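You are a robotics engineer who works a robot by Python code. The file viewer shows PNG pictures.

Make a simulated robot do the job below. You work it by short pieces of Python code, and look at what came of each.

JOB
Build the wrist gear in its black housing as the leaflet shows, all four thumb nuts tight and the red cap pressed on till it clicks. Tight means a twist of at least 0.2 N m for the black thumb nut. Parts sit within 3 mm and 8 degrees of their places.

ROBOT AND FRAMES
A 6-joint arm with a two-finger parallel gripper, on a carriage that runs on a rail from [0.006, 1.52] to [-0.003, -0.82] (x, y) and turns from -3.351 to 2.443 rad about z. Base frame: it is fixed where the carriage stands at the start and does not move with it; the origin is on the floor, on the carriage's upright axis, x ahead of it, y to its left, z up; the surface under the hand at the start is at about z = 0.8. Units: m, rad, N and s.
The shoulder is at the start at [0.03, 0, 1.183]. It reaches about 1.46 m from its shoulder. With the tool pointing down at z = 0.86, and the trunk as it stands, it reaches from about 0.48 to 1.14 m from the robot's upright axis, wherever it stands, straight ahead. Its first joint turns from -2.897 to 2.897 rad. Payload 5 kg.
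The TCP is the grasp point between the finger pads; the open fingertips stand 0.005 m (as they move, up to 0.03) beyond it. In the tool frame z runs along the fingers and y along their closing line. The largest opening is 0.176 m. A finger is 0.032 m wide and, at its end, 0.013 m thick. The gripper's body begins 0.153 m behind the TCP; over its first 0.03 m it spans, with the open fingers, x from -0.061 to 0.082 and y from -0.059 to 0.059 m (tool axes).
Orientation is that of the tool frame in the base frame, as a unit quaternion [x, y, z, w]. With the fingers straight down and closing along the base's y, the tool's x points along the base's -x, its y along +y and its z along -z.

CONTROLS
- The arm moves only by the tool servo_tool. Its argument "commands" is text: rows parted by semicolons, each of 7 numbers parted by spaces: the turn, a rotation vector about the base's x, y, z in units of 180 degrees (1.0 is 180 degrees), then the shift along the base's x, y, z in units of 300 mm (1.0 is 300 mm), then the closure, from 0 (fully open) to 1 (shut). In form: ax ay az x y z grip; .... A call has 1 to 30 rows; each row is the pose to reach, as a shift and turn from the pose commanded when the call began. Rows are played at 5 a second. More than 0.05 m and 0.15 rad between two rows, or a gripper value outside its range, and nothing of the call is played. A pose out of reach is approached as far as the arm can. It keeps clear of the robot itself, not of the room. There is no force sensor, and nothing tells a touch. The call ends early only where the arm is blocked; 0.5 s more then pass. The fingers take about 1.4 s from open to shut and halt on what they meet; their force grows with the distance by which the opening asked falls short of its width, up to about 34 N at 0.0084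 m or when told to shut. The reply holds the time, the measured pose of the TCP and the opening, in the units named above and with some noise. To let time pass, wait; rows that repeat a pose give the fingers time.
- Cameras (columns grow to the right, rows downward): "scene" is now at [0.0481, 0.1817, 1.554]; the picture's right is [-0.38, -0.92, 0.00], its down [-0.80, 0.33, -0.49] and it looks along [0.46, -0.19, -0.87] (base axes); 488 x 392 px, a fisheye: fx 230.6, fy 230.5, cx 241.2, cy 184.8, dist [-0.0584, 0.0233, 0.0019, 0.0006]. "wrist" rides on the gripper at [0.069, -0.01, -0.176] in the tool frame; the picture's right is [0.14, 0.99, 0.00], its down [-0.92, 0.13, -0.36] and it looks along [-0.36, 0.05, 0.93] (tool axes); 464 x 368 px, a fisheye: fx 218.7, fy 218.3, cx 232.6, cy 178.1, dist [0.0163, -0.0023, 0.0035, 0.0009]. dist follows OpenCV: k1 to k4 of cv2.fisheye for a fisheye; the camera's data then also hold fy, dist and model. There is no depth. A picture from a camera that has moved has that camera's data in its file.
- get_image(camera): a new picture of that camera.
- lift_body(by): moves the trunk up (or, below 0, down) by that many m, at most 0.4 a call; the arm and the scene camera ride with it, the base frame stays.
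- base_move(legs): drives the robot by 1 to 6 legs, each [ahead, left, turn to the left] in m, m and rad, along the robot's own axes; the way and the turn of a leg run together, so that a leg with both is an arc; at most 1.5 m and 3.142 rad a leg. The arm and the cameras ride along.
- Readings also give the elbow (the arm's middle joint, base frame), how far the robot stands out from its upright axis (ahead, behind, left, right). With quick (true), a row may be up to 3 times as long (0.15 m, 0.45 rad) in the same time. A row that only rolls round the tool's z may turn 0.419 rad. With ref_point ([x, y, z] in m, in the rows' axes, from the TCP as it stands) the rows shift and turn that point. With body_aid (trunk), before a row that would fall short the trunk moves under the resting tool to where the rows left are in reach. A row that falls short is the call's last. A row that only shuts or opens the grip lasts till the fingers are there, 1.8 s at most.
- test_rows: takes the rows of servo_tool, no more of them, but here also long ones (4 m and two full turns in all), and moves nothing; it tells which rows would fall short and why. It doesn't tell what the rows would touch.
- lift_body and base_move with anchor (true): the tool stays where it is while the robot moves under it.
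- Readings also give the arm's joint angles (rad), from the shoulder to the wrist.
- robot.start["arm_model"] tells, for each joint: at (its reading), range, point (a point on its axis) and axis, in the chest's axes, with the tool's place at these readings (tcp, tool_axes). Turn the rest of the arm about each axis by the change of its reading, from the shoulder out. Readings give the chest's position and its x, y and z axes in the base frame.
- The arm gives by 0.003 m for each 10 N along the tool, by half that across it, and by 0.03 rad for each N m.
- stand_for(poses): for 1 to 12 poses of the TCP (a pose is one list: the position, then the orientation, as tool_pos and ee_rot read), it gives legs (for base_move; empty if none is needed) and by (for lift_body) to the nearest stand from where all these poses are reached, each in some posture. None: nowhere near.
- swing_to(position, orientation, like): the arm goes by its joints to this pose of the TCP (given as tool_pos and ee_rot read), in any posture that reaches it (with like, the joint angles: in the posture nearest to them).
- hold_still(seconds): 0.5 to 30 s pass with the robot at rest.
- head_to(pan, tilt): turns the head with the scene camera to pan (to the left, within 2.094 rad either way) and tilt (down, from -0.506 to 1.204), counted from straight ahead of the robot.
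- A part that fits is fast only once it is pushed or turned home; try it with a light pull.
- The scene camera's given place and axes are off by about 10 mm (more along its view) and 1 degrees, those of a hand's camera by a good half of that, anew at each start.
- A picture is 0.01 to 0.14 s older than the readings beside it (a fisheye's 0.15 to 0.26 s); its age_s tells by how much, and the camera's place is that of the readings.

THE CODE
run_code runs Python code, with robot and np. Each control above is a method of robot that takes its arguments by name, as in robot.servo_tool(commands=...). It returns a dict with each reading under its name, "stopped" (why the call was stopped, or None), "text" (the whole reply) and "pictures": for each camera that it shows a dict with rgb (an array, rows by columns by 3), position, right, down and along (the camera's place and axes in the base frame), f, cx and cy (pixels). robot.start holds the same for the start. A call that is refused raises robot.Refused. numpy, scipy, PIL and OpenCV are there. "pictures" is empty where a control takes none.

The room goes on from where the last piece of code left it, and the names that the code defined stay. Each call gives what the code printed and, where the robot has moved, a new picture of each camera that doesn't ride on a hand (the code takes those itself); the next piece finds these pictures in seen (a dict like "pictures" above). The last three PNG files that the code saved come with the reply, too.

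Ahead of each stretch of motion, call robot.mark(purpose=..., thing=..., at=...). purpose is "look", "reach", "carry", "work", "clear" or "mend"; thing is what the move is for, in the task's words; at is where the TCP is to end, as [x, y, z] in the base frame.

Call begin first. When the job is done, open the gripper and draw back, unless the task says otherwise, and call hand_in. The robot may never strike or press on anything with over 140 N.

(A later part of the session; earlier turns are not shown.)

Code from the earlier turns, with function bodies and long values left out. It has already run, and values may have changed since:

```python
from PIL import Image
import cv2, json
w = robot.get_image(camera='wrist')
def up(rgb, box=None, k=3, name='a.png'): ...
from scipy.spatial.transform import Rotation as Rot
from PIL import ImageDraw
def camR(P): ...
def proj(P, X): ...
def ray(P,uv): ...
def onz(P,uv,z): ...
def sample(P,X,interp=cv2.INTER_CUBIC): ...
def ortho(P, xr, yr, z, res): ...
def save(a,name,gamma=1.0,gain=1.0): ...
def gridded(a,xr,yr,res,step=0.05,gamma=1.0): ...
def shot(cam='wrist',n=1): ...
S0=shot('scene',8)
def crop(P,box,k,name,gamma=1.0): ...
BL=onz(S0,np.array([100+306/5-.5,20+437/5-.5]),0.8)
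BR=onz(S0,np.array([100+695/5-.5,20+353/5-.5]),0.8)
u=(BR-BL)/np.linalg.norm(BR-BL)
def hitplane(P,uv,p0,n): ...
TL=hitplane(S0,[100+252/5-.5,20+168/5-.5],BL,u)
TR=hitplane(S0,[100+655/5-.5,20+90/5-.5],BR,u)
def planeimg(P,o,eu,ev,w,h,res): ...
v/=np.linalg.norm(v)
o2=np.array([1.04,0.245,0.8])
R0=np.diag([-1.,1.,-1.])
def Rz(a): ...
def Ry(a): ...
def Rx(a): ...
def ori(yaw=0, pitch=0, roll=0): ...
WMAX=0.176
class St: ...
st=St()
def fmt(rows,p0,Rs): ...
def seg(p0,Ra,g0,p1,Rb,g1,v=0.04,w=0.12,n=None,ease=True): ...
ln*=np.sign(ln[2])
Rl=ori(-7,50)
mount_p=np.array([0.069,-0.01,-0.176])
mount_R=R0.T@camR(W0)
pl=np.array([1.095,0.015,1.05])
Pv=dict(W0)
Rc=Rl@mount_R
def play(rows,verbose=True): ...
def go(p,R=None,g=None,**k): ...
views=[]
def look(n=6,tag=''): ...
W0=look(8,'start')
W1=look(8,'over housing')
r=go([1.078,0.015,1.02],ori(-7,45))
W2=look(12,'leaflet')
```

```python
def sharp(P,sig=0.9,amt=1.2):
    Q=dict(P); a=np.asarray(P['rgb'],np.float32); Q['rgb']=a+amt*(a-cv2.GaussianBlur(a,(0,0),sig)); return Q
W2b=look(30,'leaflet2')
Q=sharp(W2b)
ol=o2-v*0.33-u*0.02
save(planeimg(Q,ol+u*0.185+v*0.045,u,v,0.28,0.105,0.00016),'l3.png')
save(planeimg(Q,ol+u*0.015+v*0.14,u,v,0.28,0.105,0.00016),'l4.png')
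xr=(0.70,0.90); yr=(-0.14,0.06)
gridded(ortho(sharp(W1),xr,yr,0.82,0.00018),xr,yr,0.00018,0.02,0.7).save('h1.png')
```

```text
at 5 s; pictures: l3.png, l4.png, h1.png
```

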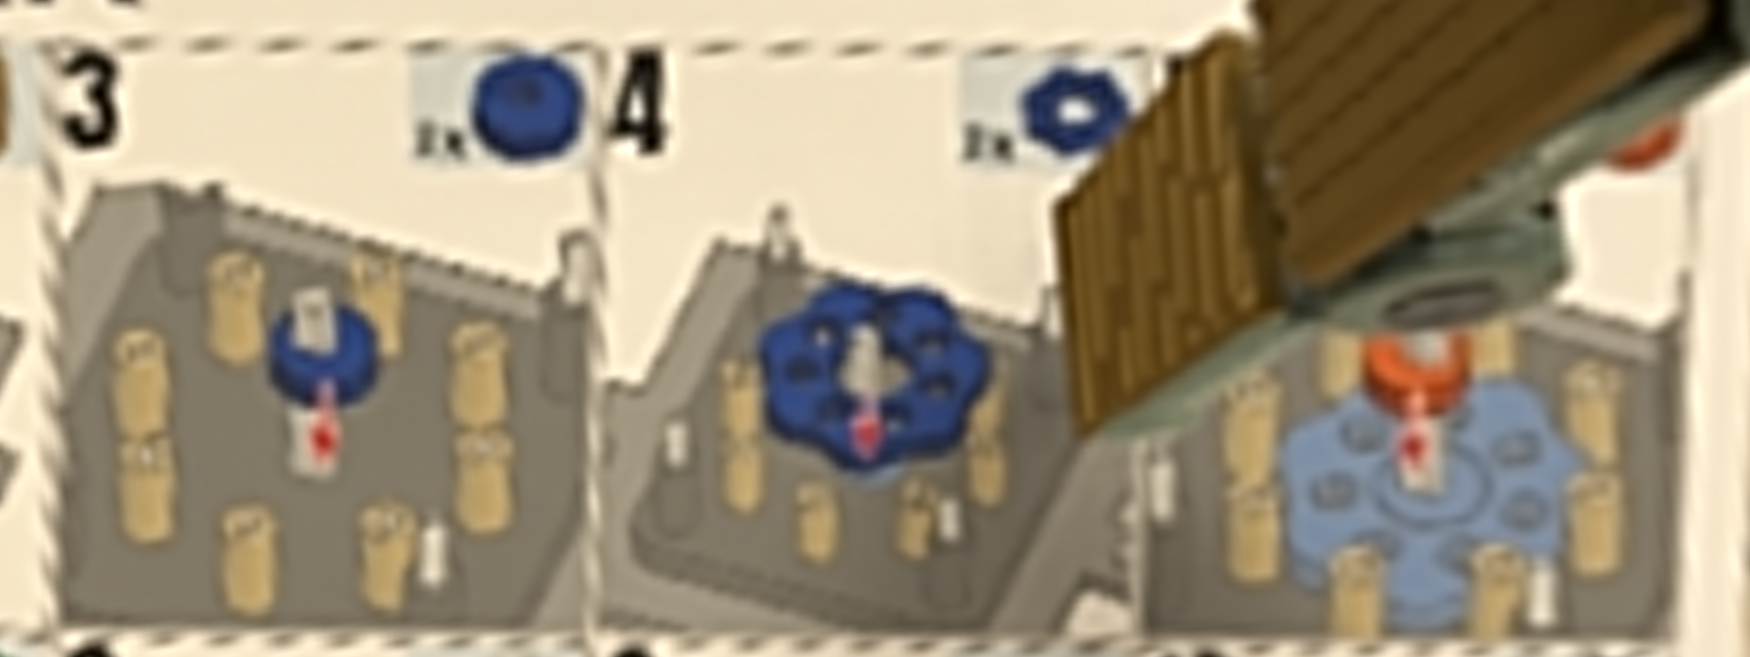

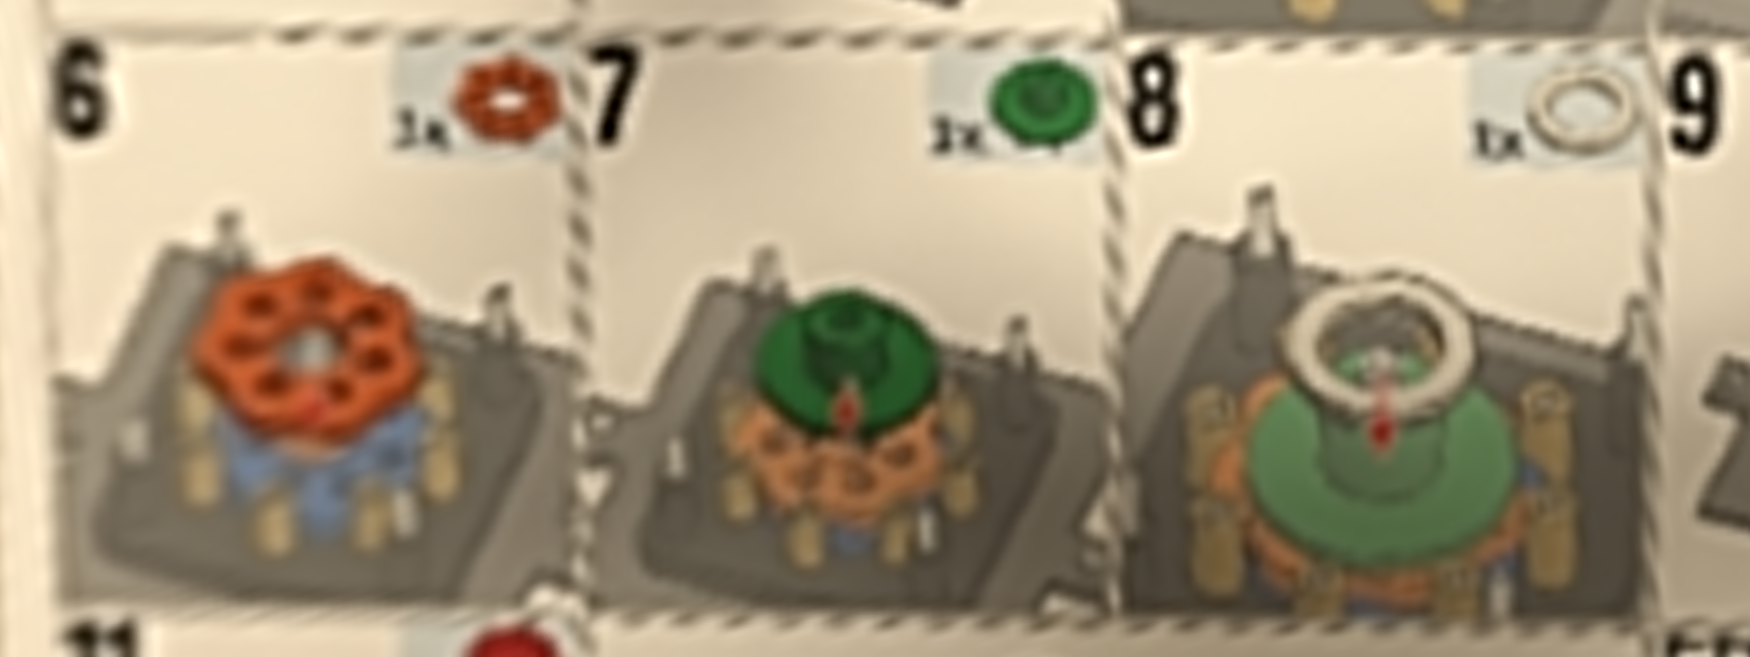

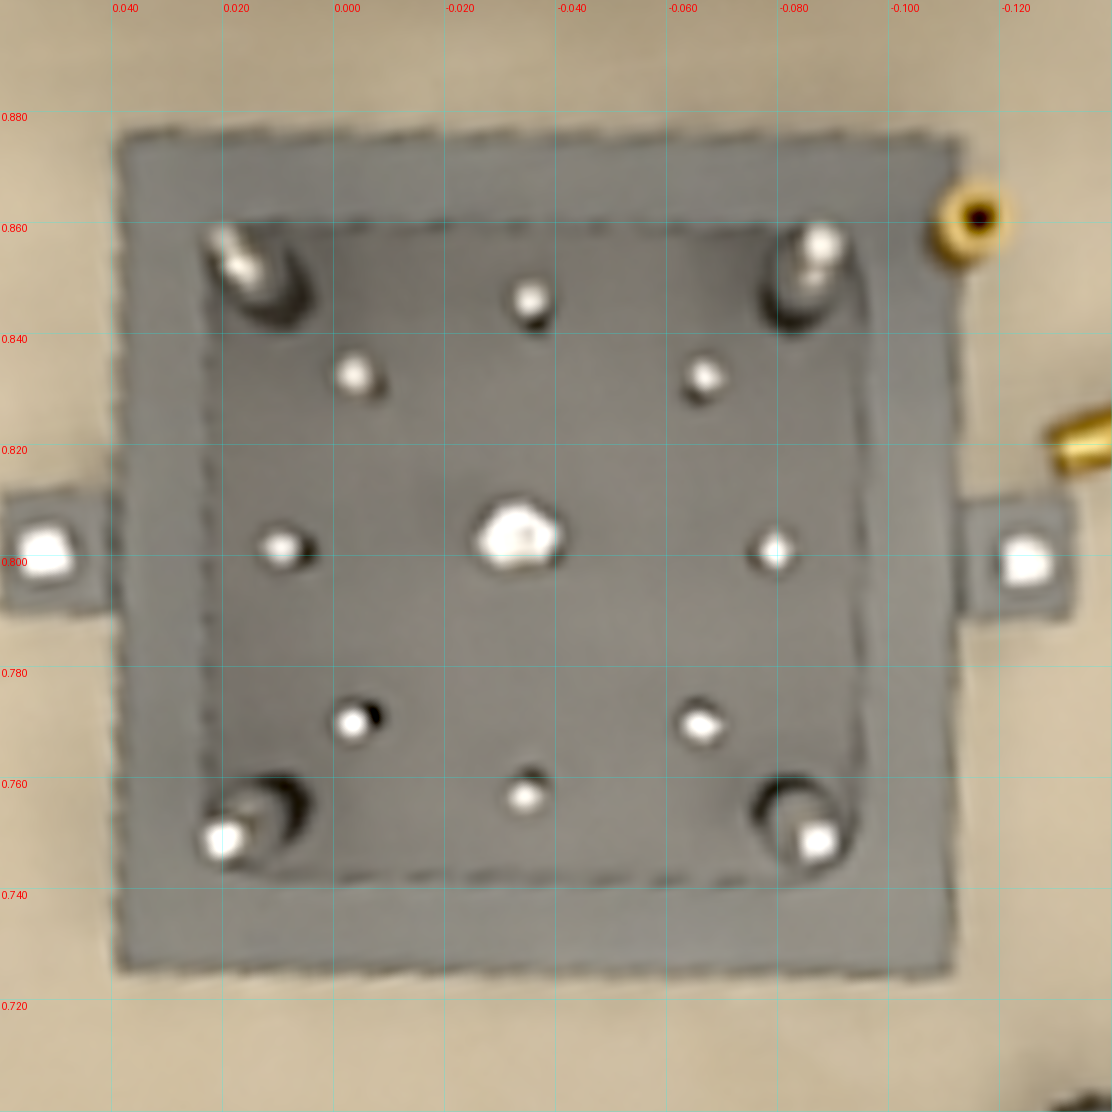

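```python
def zoom(P,box,k,name,gamma=0.8,pts=None,lines=None,sh=True,grid=10,ret=False,gain=1.0):
    Q=sharp(P,0.9,0.8) if sh else P
    x0,y0,x1,y1=box
    xs=(x0+(np.arange(int((x1-x0)*k))+0.5)/k).astype(np.float32); ys=(y0+(np.arange(int((y1-y0)*k))+0.5)/k).astype(np.float32)
    a=cv2.remap(np.asarray(Q['rgb'],np.float32),*np.meshgrid(xs,ys),cv2.INTER_CUBIC)
    a=np.clip(a*gain/255,0,1)**gamma*255
    im=Image.fromarray(a.astype(np.uint8)); d=ImageDraw.Draw(im,'RGBA')
    if grid:
        for x in np.arange(np.ceil(x0/grid)*grid,x1,grid):
            d.line([((x-x0)*k,0),((x-x0)*k,8)],fill=(0,255,255,255)); d.text(((x-x0)*k+2,8),'%d'%x,fill=(0,255,255,255))
        for y in np.arange(np.ceil(y0/grid)*grid,y1,grid):
            d.line([(0,(y-y0)*k),(8,(y-y0)*k)],fill=(0,255,255,255)); d.text((10,(y-y0)*k-4),'%d'%y,fill=(0,255,255,255))
    if pts is not None:
        for p in np.reshape(pts,(-1,2)):
            x,y=(p[0]-x0)*k,(p[1]-y0)*k; d.line([(x-4,y),(x+4,y)],fill=(255,0,255,255)); d.line([(x,y-4),(x,y+4)],fill=(255,0,255,255))
    if lines is not None:
        for L in lines: d.line([((p[0]-x0)*k,(p[1]-y0)*k) for p in L],fill=(0,255,0,170))
    if ret: return im
    im.save(name)
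def hcat(ims,name):
    Wd=sum(i.width for i in ims)+4*(len(ims)-1); H=max(i.height for i in ims); o=Image.new('RGB',(Wd,H)); x=0
    for i in ims: o.paste(i,(x,0)); x+=i.width+4
    if name: o.save(name)
    return o
def vcat(ims,name):
    H=sum(i.height for i in ims)+4*(len(ims)-1); Wd=max(i.width for i in ims); o=Image.new('RGB',(Wd,H)); y=0
    for i in ims: o.paste(i,(0,y)); y+=i.height+4
    if name: o.save(name)
    return o
zoom(W1,(30,145,150,255),10,'f1.png',0.6)
zoom(W1,(300,170,420,280),10,'f2.png',0.6)
```

```text
at 5 s; pictures: f1.png, f2.png
```

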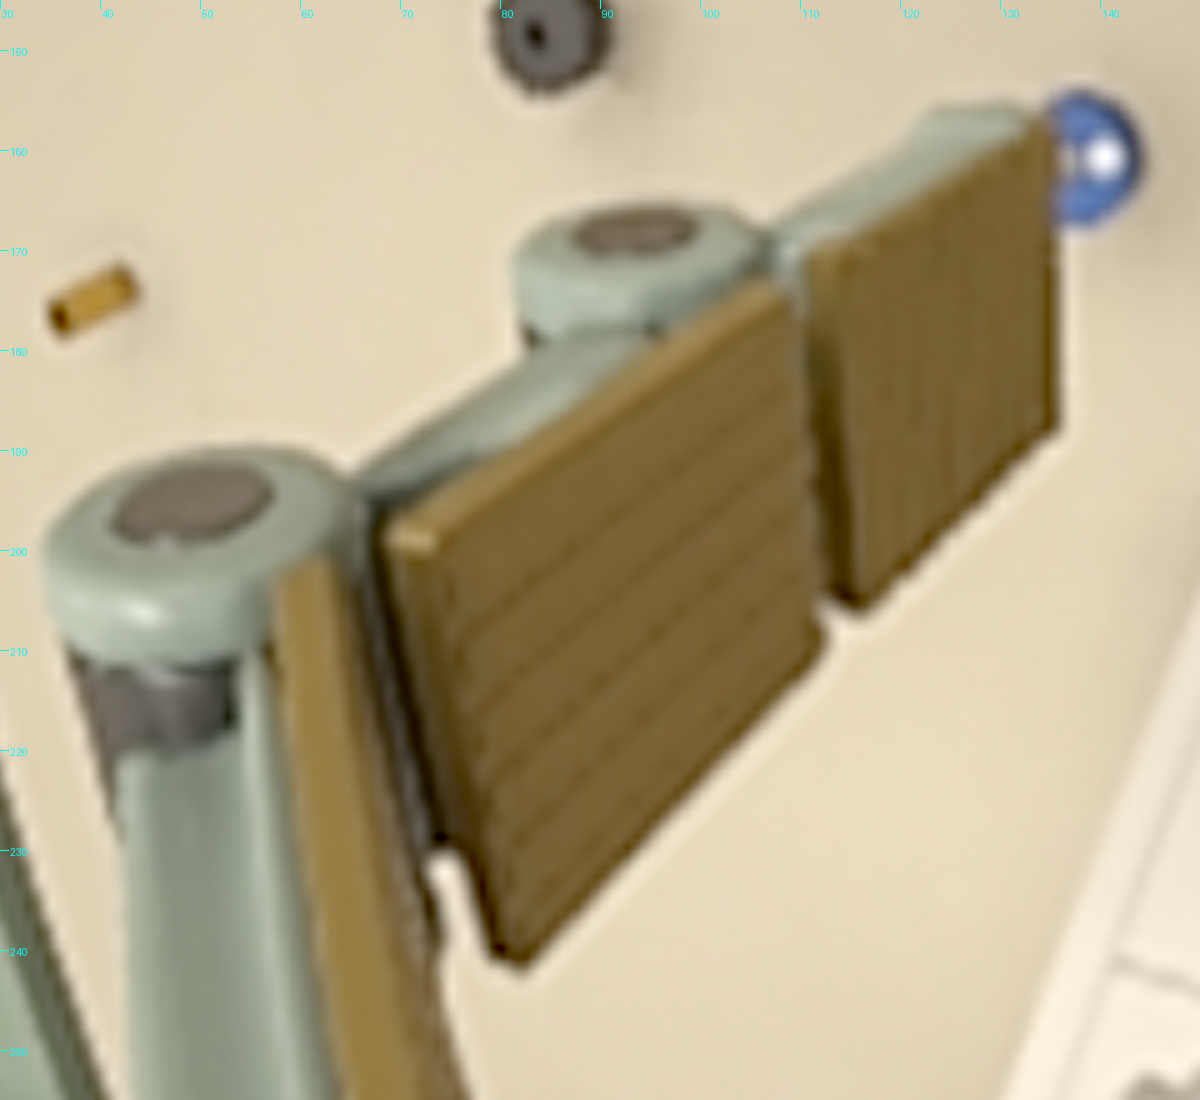

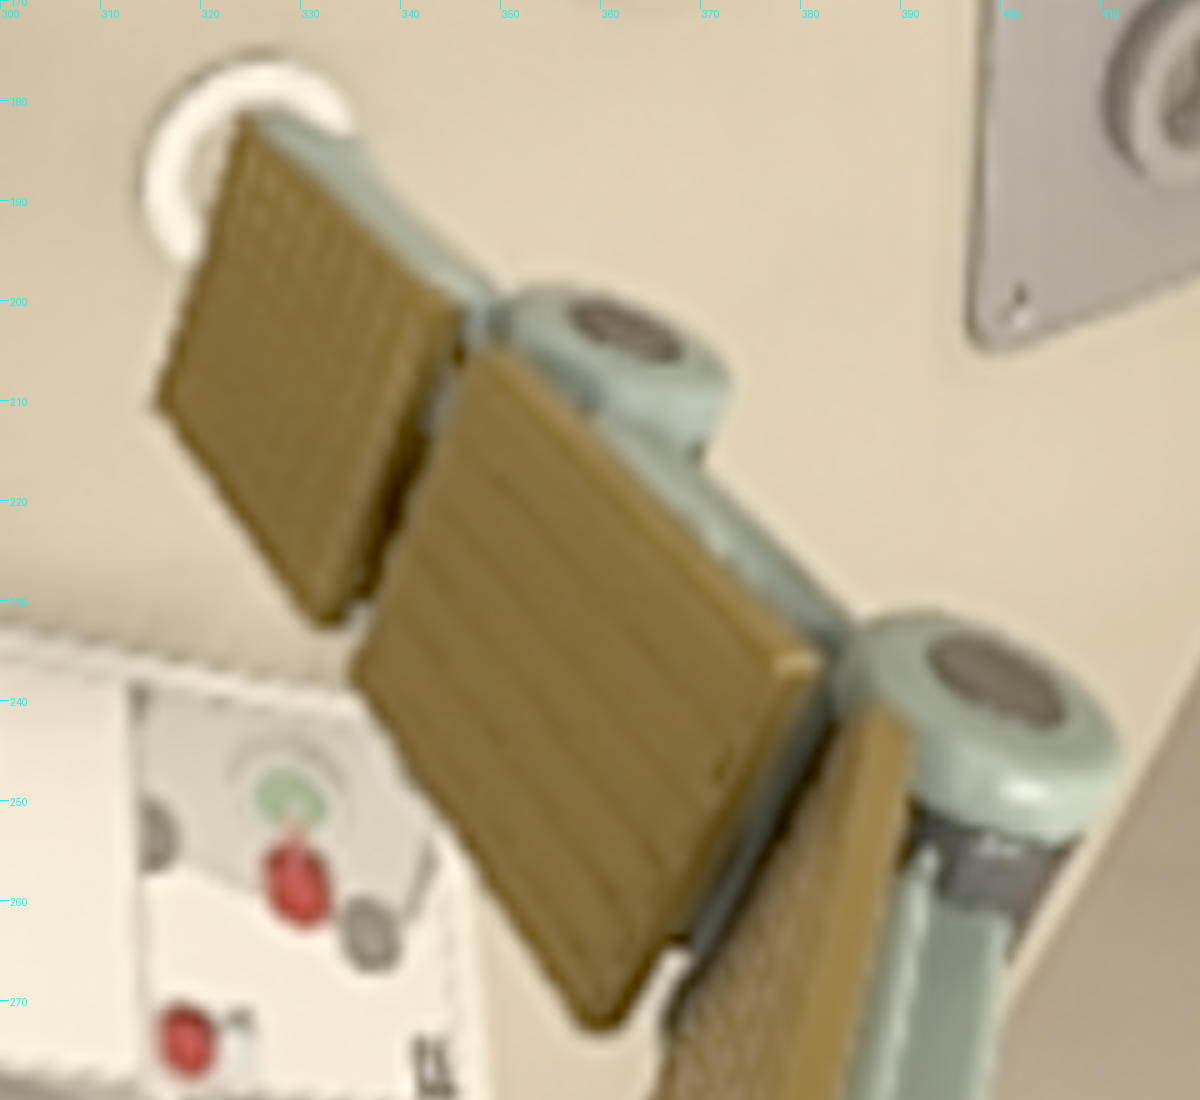

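```python
r=robot.hold_still(seconds=0.5); st.last=r; print(r['t'],r['tool_pos'],r['ee_rot'],r['joint angles'])
W2c=look(12,'leaflet3')
print(W2c['position'],W2c['along'],W2['position'],W2['along'])
def gray(P): return cv2.cvtColor(np.asarray(P['rgb'],np.float32),cv2.COLOR_RGB2GRAY)
def shift(a,b):
    wm=np.eye(2,3,dtype=np.float32)
    cc,wm=cv2.findTransformECC(np.ascontiguousarray(a),np.ascontiguousarray(b),wm,cv2.MOTION_TRANSLATION,(3,100,1e-6),None,1)
    return wm[:,2],cc
print(shift(gray(W2)[60:230,150:300],gray(W2c)[60:230,150:300]), shift(gray(W2b)[60:230,150:300],gray(W2c)[60:230,150:300]))
zoom(W0,(105,85,325,245),7,'z0.png',0.7)
zoom(W1,(45,5,315,205),6,'z1.png',0.7)
```

```text
5.8 [1.0751, 0.015, 1.0185] [0.054, 0.922, -0.021, 0.383] [-0.054, 0.796, 0.0, 1.705, -2.416, 0.183, 2.548]
[0.9017 0.0252 1.0943] [ 0.9121 -0.0561 -0.4061] [0.9018 0.0257 1.0943] [ 0.9119 -0.0588 -0.4063]
(array([-1.8231915, -2.3999767], dtype=float32), 0.9833151641355511) (array([-1.8220679, -2.3997264], dtype=float32), 0.9833421801579895)
at 6 s; pictures: scene, z0.png, z1.png
```

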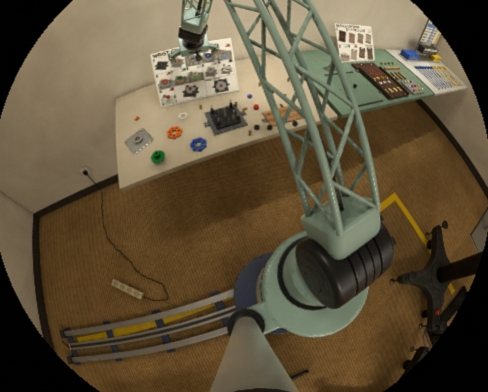

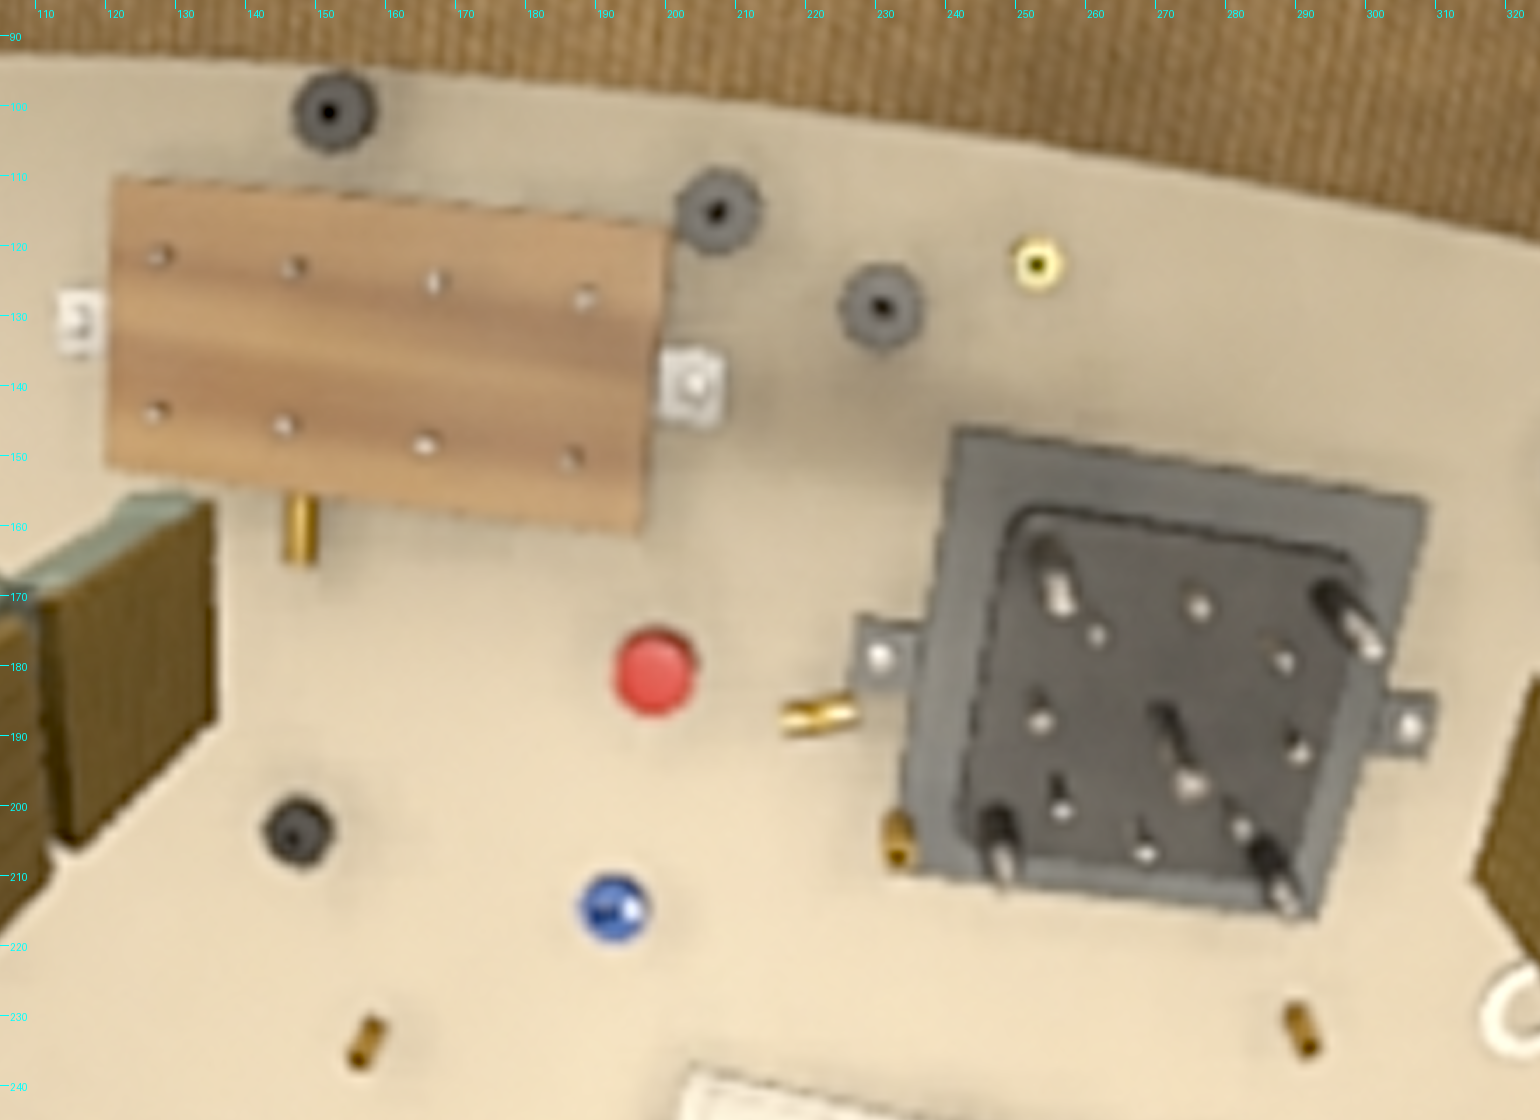

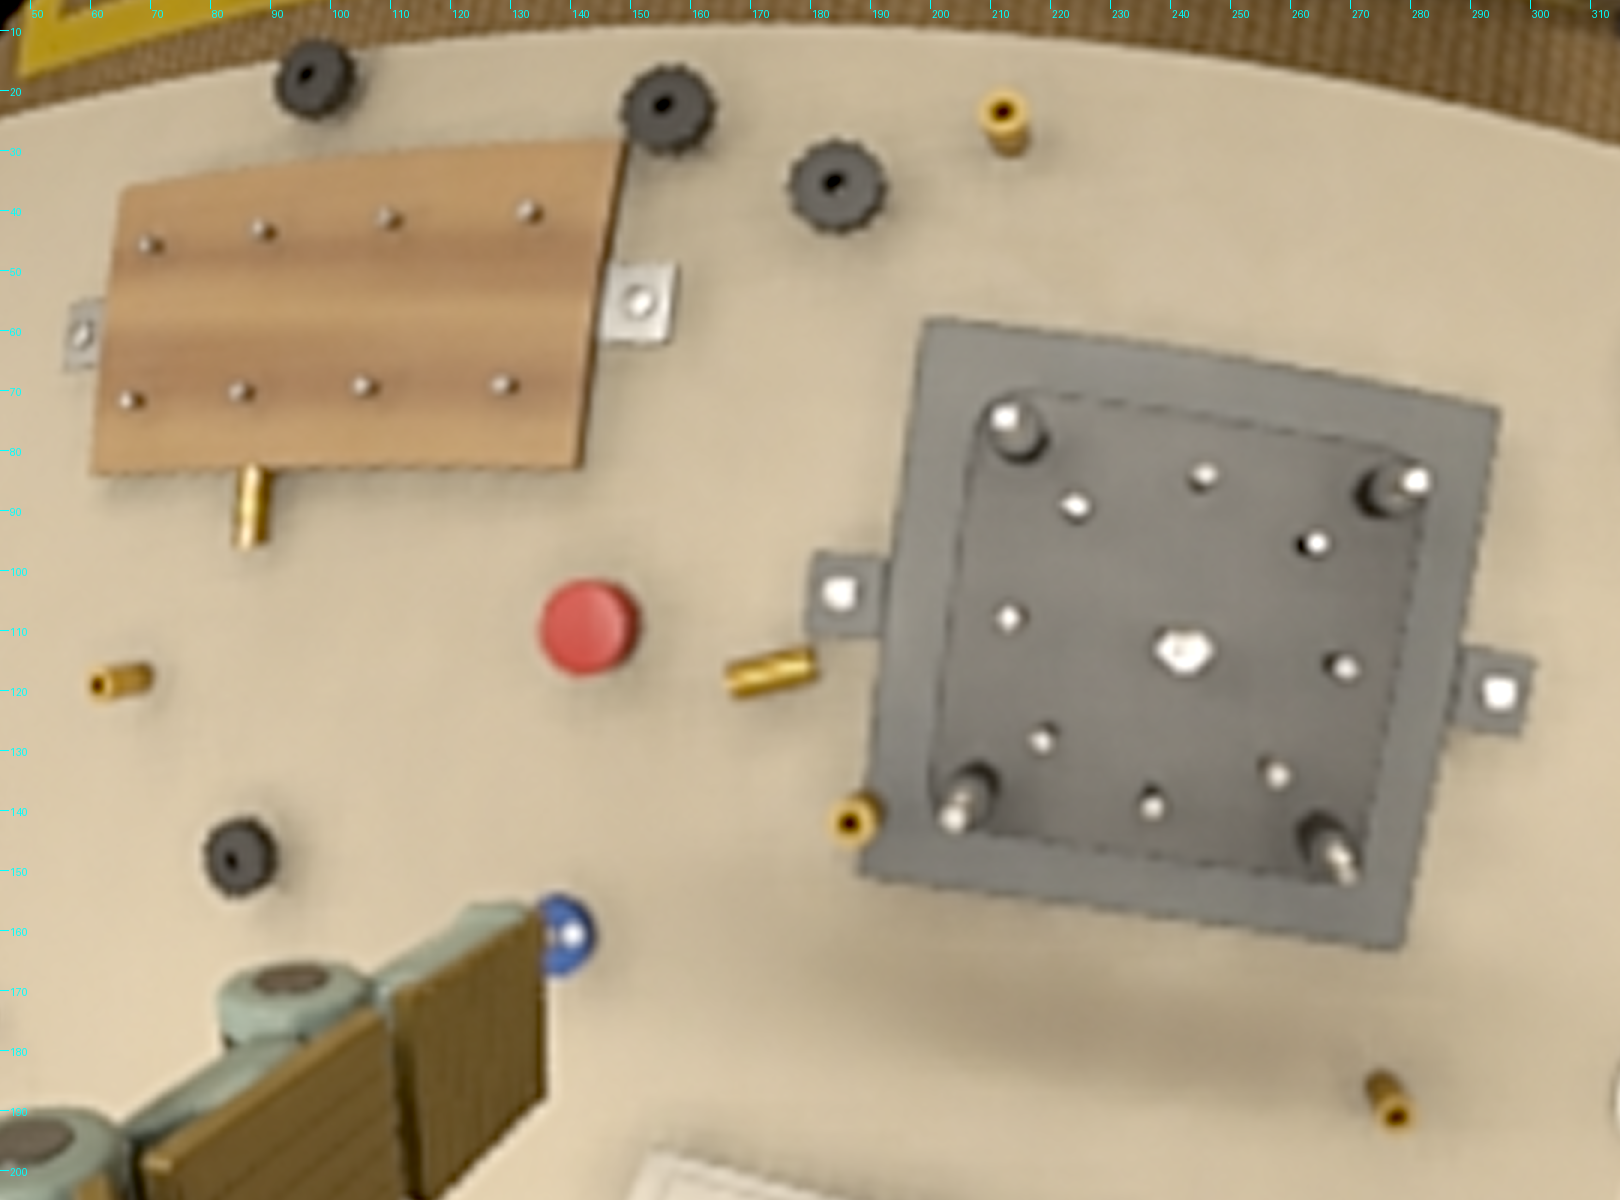

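```python
AM=robot.start['arm_model']; q_at=np.array(AM['at']); AX=np.array(AM['axis']); PT=np.array(AM['point']); RNG=np.array(AM['range'])
chest=np.array([-0.0002,0.0011,1.1824])
def fk(q,full=False):
    R=np.eye(3); t=np.zeros(3); ax=[]; pts=[]
    for i in range(7):
        ax.append(R@AX[i]); pts.append(R@PT[i]+t+chest)
        if i==2: continue
        a=AX[i]/np.linalg.norm(AX[i]); Ri=Rot.from_rotvec(a*(q[i]-q_at[i])).as_matrix()
        t=t+R@(PT[i]-Ri@PT[i]); R=R@Ri
    p=R@np.array(AM['tcp'])+t+chest; Rt=R@np.array(AM['tool_axes']).T
    return (p,Rt,np.array(ax),np.array(pts)) if full else (p,Rt)
def ik(p,R,q):
    q=np.array(q,float)
    for _ in range(60):
        pp,RR,ax,pts=fk(q,True); e=np.r_[p-pp,Rot.from_matrix(R@RR.T).as_rotvec()]
        if np.linalg.norm(e)<1e-6: break
        J=np.vstack([np.cross(ax,pp-pts).T,ax.T]); dq=J.T@np.linalg.solve(J@J.T+1e-5*np.eye(6),e)
        q+=dq*min(1,0.2/np.abs(dq).max())
    return q,np.linalg.norm(e)
def jpath(rows,q=None,every=1):
    q=np.array(st.last['joint angles']) if q is None else q
    for i,(p,R,g) in enumerate(rows):
        q,e=ik(p,R,q)
        bad=((q<RNG[:,0]-1e-6)|(q>RNG[:,1]+1e-6)).any()
        if i%every==0 or i==len(rows)-1 or bad or e>1e-4: print(i,np.round(q,2),'LIMIT' if bad else '','FAIL' if e>1e-4 else '')
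    return q
print(fk(st.last['joint angles'])[0])
def gw(w): return 1-w/WMAX
rA=onz(W0,np.array([291.5,234.3]),0.825); print(rA)
rows=seg(st.p,st.R,st.g,np.array([0.915,0.043,0.905]),ori(45),gw(0.035))
jpath(rows)
print(robot.test_rows(commands=fmt(rows,st.p,st.R))['text'])
```

```text
[1.07526785 0.01733068 1.01887572]
[0.91961628 0.04287561 0.825     ]
0 [-0.04  0.79  0.    1.7  -2.32  0.13  2.4 ]  
1 [-0.04  0.79  0.    1.69 -2.04  0.07  2.05]  
2 [-0.03  0.79  0.    1.69 -0.62  0.05  0.55]  
3 [-0.02  0.79  0.    1.67  0.01  0.12 -0.16]  
4 [-0.02  0.8   0.    1.66  0.12  0.21 -0.35]  
5 [-0.02  0.81  0.    1.64  0.13  0.3  -0.45]  
6 [-0.02  0.82  0.    1.61  0.12  0.39 -0.52]  
7 [-0.02  0.83  0.    1.59  0.09  0.48 -0.58]  
8 [-0.03  0.85  0.    1.56  0.07  0.56 -0.63]  
9 [-0.03  0.87  0.    1.54  0.04  0.64 -0.67]  
10 [-0.04  0.88  0.    1.52  0.02  0.7  -0.71]  
11 [-0.05  0.89  0.    1.5   0.    0.74 -0.74]  
would fall short: row 3, 4, 5, 6, 7 (row 3: the arm can't take that pose from this posture; short by 0.006 m and 0.035 rad; another posture of the arm reaches the last pose; with body_aid the robot looks for a place from which the rows are in reach)
at 6 s; pictures: scene
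```

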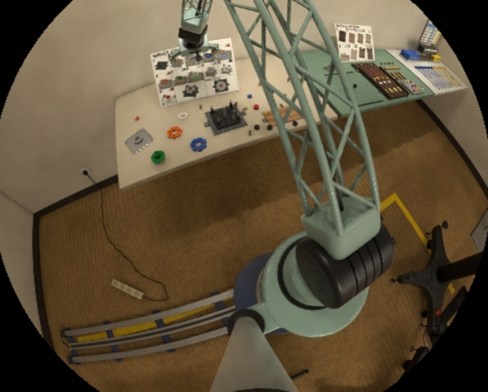

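```python
q0=np.array(st.last['joint angles']); pt=np.array([0.915,0.043,0.905]); Rt=ori(45)
q1,_=ik(pt,Rt,[-0.05,0.89,0,1.5,0,0.74,-0.74])
def sm(t): t=np.clip(t,0,1); return 3*t**2-2*t**3
n=18; rows=[]
p00,R00=fk(q0)
for i in range(1,n+1):
    t=i/n; a=0.5*t+0.5*sm(t); b=np.clip(t/0.7,0,1); b=0.6*b+0.4*sm(b); c=sm((t-0.3)/0.7)
    q=q0+(q1-q0)*a; q[4]=q0[4]+(q1[4]-q0[4])*b; q[5]=q0[5]+(q1[5]-q0[5])*c
    q[6]=(q0[6]+q0[4])+((q1[6]+q1[4])-(q0[6]+q0[4]))*a-q[4]
    p,R=fk(q); p=p+(st.p-p00)*(1-a); U,_,Vt=np.linalg.svd(R); R=U@Vt
    rows.append((p,R,gw(0.035)*sm((t-0.2)/0.8)))
    cl=min((p+R@np.array([x,y,0.03])-o2)@ln for x in(-.016,.016) for y in (-.1,.1))
    print(np.round(p,3),np.round(q,2),round(cl,3))
rows[-1]=(pt,Rt,gw(0.035))
print(robot.test_rows(commands=fmt(rows,st.p,st.R))['text'])
```

```text
[1.077 0.009 1.017] [-0.05  0.8   0.    1.7  -2.28  0.18  2.39] 0.02
[1.075 0.003 1.012] [-0.05  0.8   0.    1.69 -2.12  0.18  2.19] 0.018
[ 1.072 -0.002  1.006] [-0.05  0.81  0.    1.68 -1.93  0.18  1.96] 0.016
[ 1.068 -0.006  0.999] [-0.05  0.81  0.    1.67 -1.73  0.18  1.71] 0.016
[ 1.063 -0.007  0.991] [-0.05  0.82  0.    1.66 -1.5   0.18  1.43] 0.016
[ 1.058 -0.006  0.983] [-0.05  0.83  0.    1.65 -1.28  0.19  1.15] 0.013
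[ 1.051 -0.007  0.974] [-0.05  0.83  0.    1.63 -1.05  0.21  0.86] 0.012
[ 1.04  -0.008  0.963] [-0.05  0.84  0.    1.62 -0.82  0.24  0.58] 0.011
[ 1.025 -0.005  0.951] [-0.05  0.85  0.    1.6  -0.61  0.29  0.3 ] 0.013
[1.008 0.004 0.938] [-0.05  0.85  0.    1.59 -0.41  0.35  0.04] 0.015
[0.989 0.018 0.927] [-0.05  0.86  0.    1.58 -0.23  0.42 -0.2 ] 0.019
[0.972 0.035 0.919] [-0.05  0.87  0.    1.56 -0.08  0.48 -0.4 ] 0.024
[0.956 0.046 0.914] [-0.05  0.87  0.    1.55  0.    0.55 -0.54] 0.029
[0.942 0.045 0.91 ] [-0.05  0.88  0.    1.54  0.    0.61 -0.59] 0.036
[0.929 0.044 0.908] [-0.05  0.88  0.    1.53  0.    0.66 -0.63] 0.042
[0.92  0.044 0.906] [-0.05  0.89  0.    1.52  0.    0.71 -0.67] 0.047
[0.915 0.043 0.906] [-0.05  0.89  0.    1.51  0.    0.73 -0.71] 0.049
[0.915 0.043 0.905] [-0.05  0.89  0.    1.5   0.    0.74 -0.74] 0.047
every row is in reach
at 6 s; pictures: scene
```

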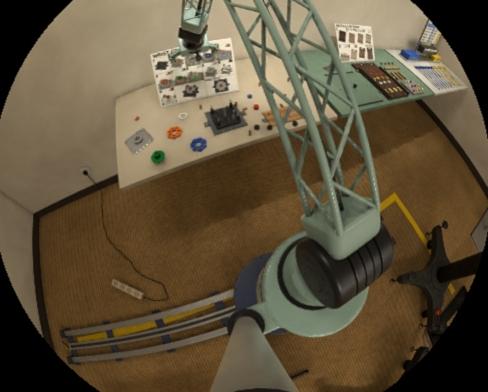

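```python
rows2=[]
p00,R00=fk(q0)
qb=ik(fk(0.5*(q0+q1))[0]+ln*0.035,fk(0.5*(q0+q1))[1],0.5*(q0+q1))[0]-0.5*(q0+q1); qb[[0,4,5,6]]=0
for i in range(1,n+1):
    t=i/n; a=0.5*t+0.5*sm(t); b=np.clip(t/0.7,0,1); b=0.6*b+0.4*sm(b); c=sm((t-0.3)/0.7)
    q=q0+(q1-q0)*a; q[4]=q0[4]+(q1[4]-q0[4])*b; q[5]=q0[5]+(q1[5]-q0[5])*c
    q[6]=(q0[6]+q0[4])+((q1[6]+q1[4])-(q0[6]+q0[4]))*a-q[4]
    q=q+qb*np.sin(np.pi*t**0.8)
    p,R=fk(q); p=p+(st.p-p00)*(1-a); U,_,Vt=np.linalg.svd(R); R=U@Vt
    rows2.append((p,R,gw(0.035)*sm((t-0.2)/0.8)))
rows2[-1]=(pt,Rt,gw(0.035))
cl=[min((p+R@np.array([x,y,0.03])-o2)@ln for x in(-.016,.016) for y in (-.1,.1)) for p,R,g in rows2]; print(np.round(cl,3), min(r_[0][2] for r_ in rows2))
tx=robot.test_rows(commands=fmt(rows2,st.p,st.R))['text']; print(tx)
def settle():
    st.last=robot.hold_still(seconds=0.5)
if tx.startswith('every') and min(cl)>0.02:
    robot.mark(purpose='reach',thing='brass roller',at=[0.92,0.043,0.842])
    r=play(rows2); print(r['joint angles'])
    settle(); W3=look(10,'above A'); zoom(W3,(0,0,464,368),3,'w3.png',grid=20)
```

```text
[0.031 0.037 0.042 0.047 0.05  0.049 0.049 0.049 0.05  0.051 0.052 0.053
 0.055 0.057 0.058 0.058 0.054 0.047] 0.905
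every row is in reach
t 10.4 pos [0.9145, 0.0423, 0.9059] err mm [-0.5 -0.7  0.9] rot err [0.11 0.04 0.03] w 0.0351 stopped None
[-0.047, 0.894, 0.0, 1.504, 0.003, 0.744, -0.74]
at 11 s; pictures: scene, w3.png
```

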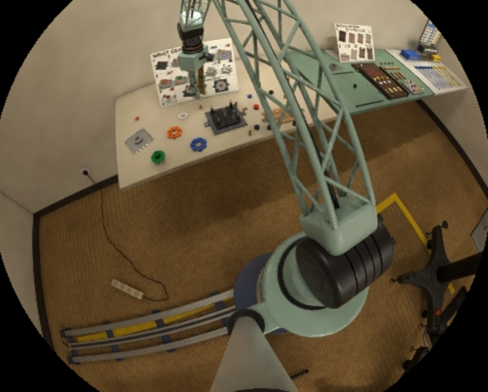

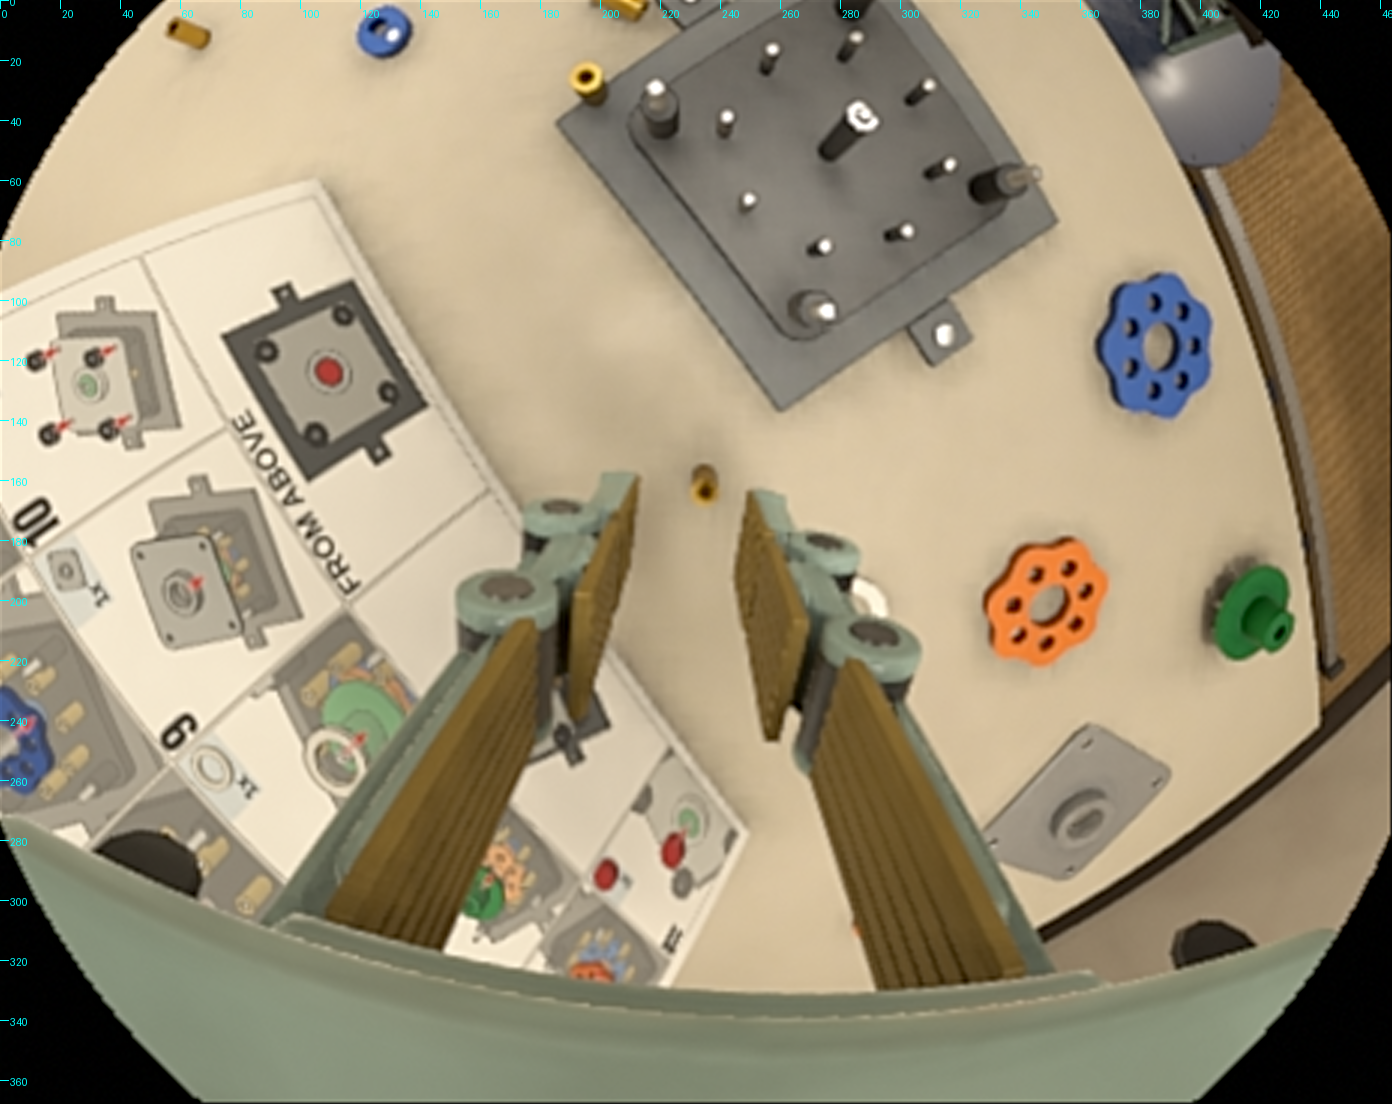

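```python
zoom(W3,(180,0,360,145),8,'z3.png',0.7)
zoom(W3,(145,145,315,260),9,'z4.png',0.7)
zoom(W3,(270,25,305,60),24,'z5.png',1.0,grid=5)
```

```text
at 11 s; pictures: z3.png, z4.png, z5.png
```

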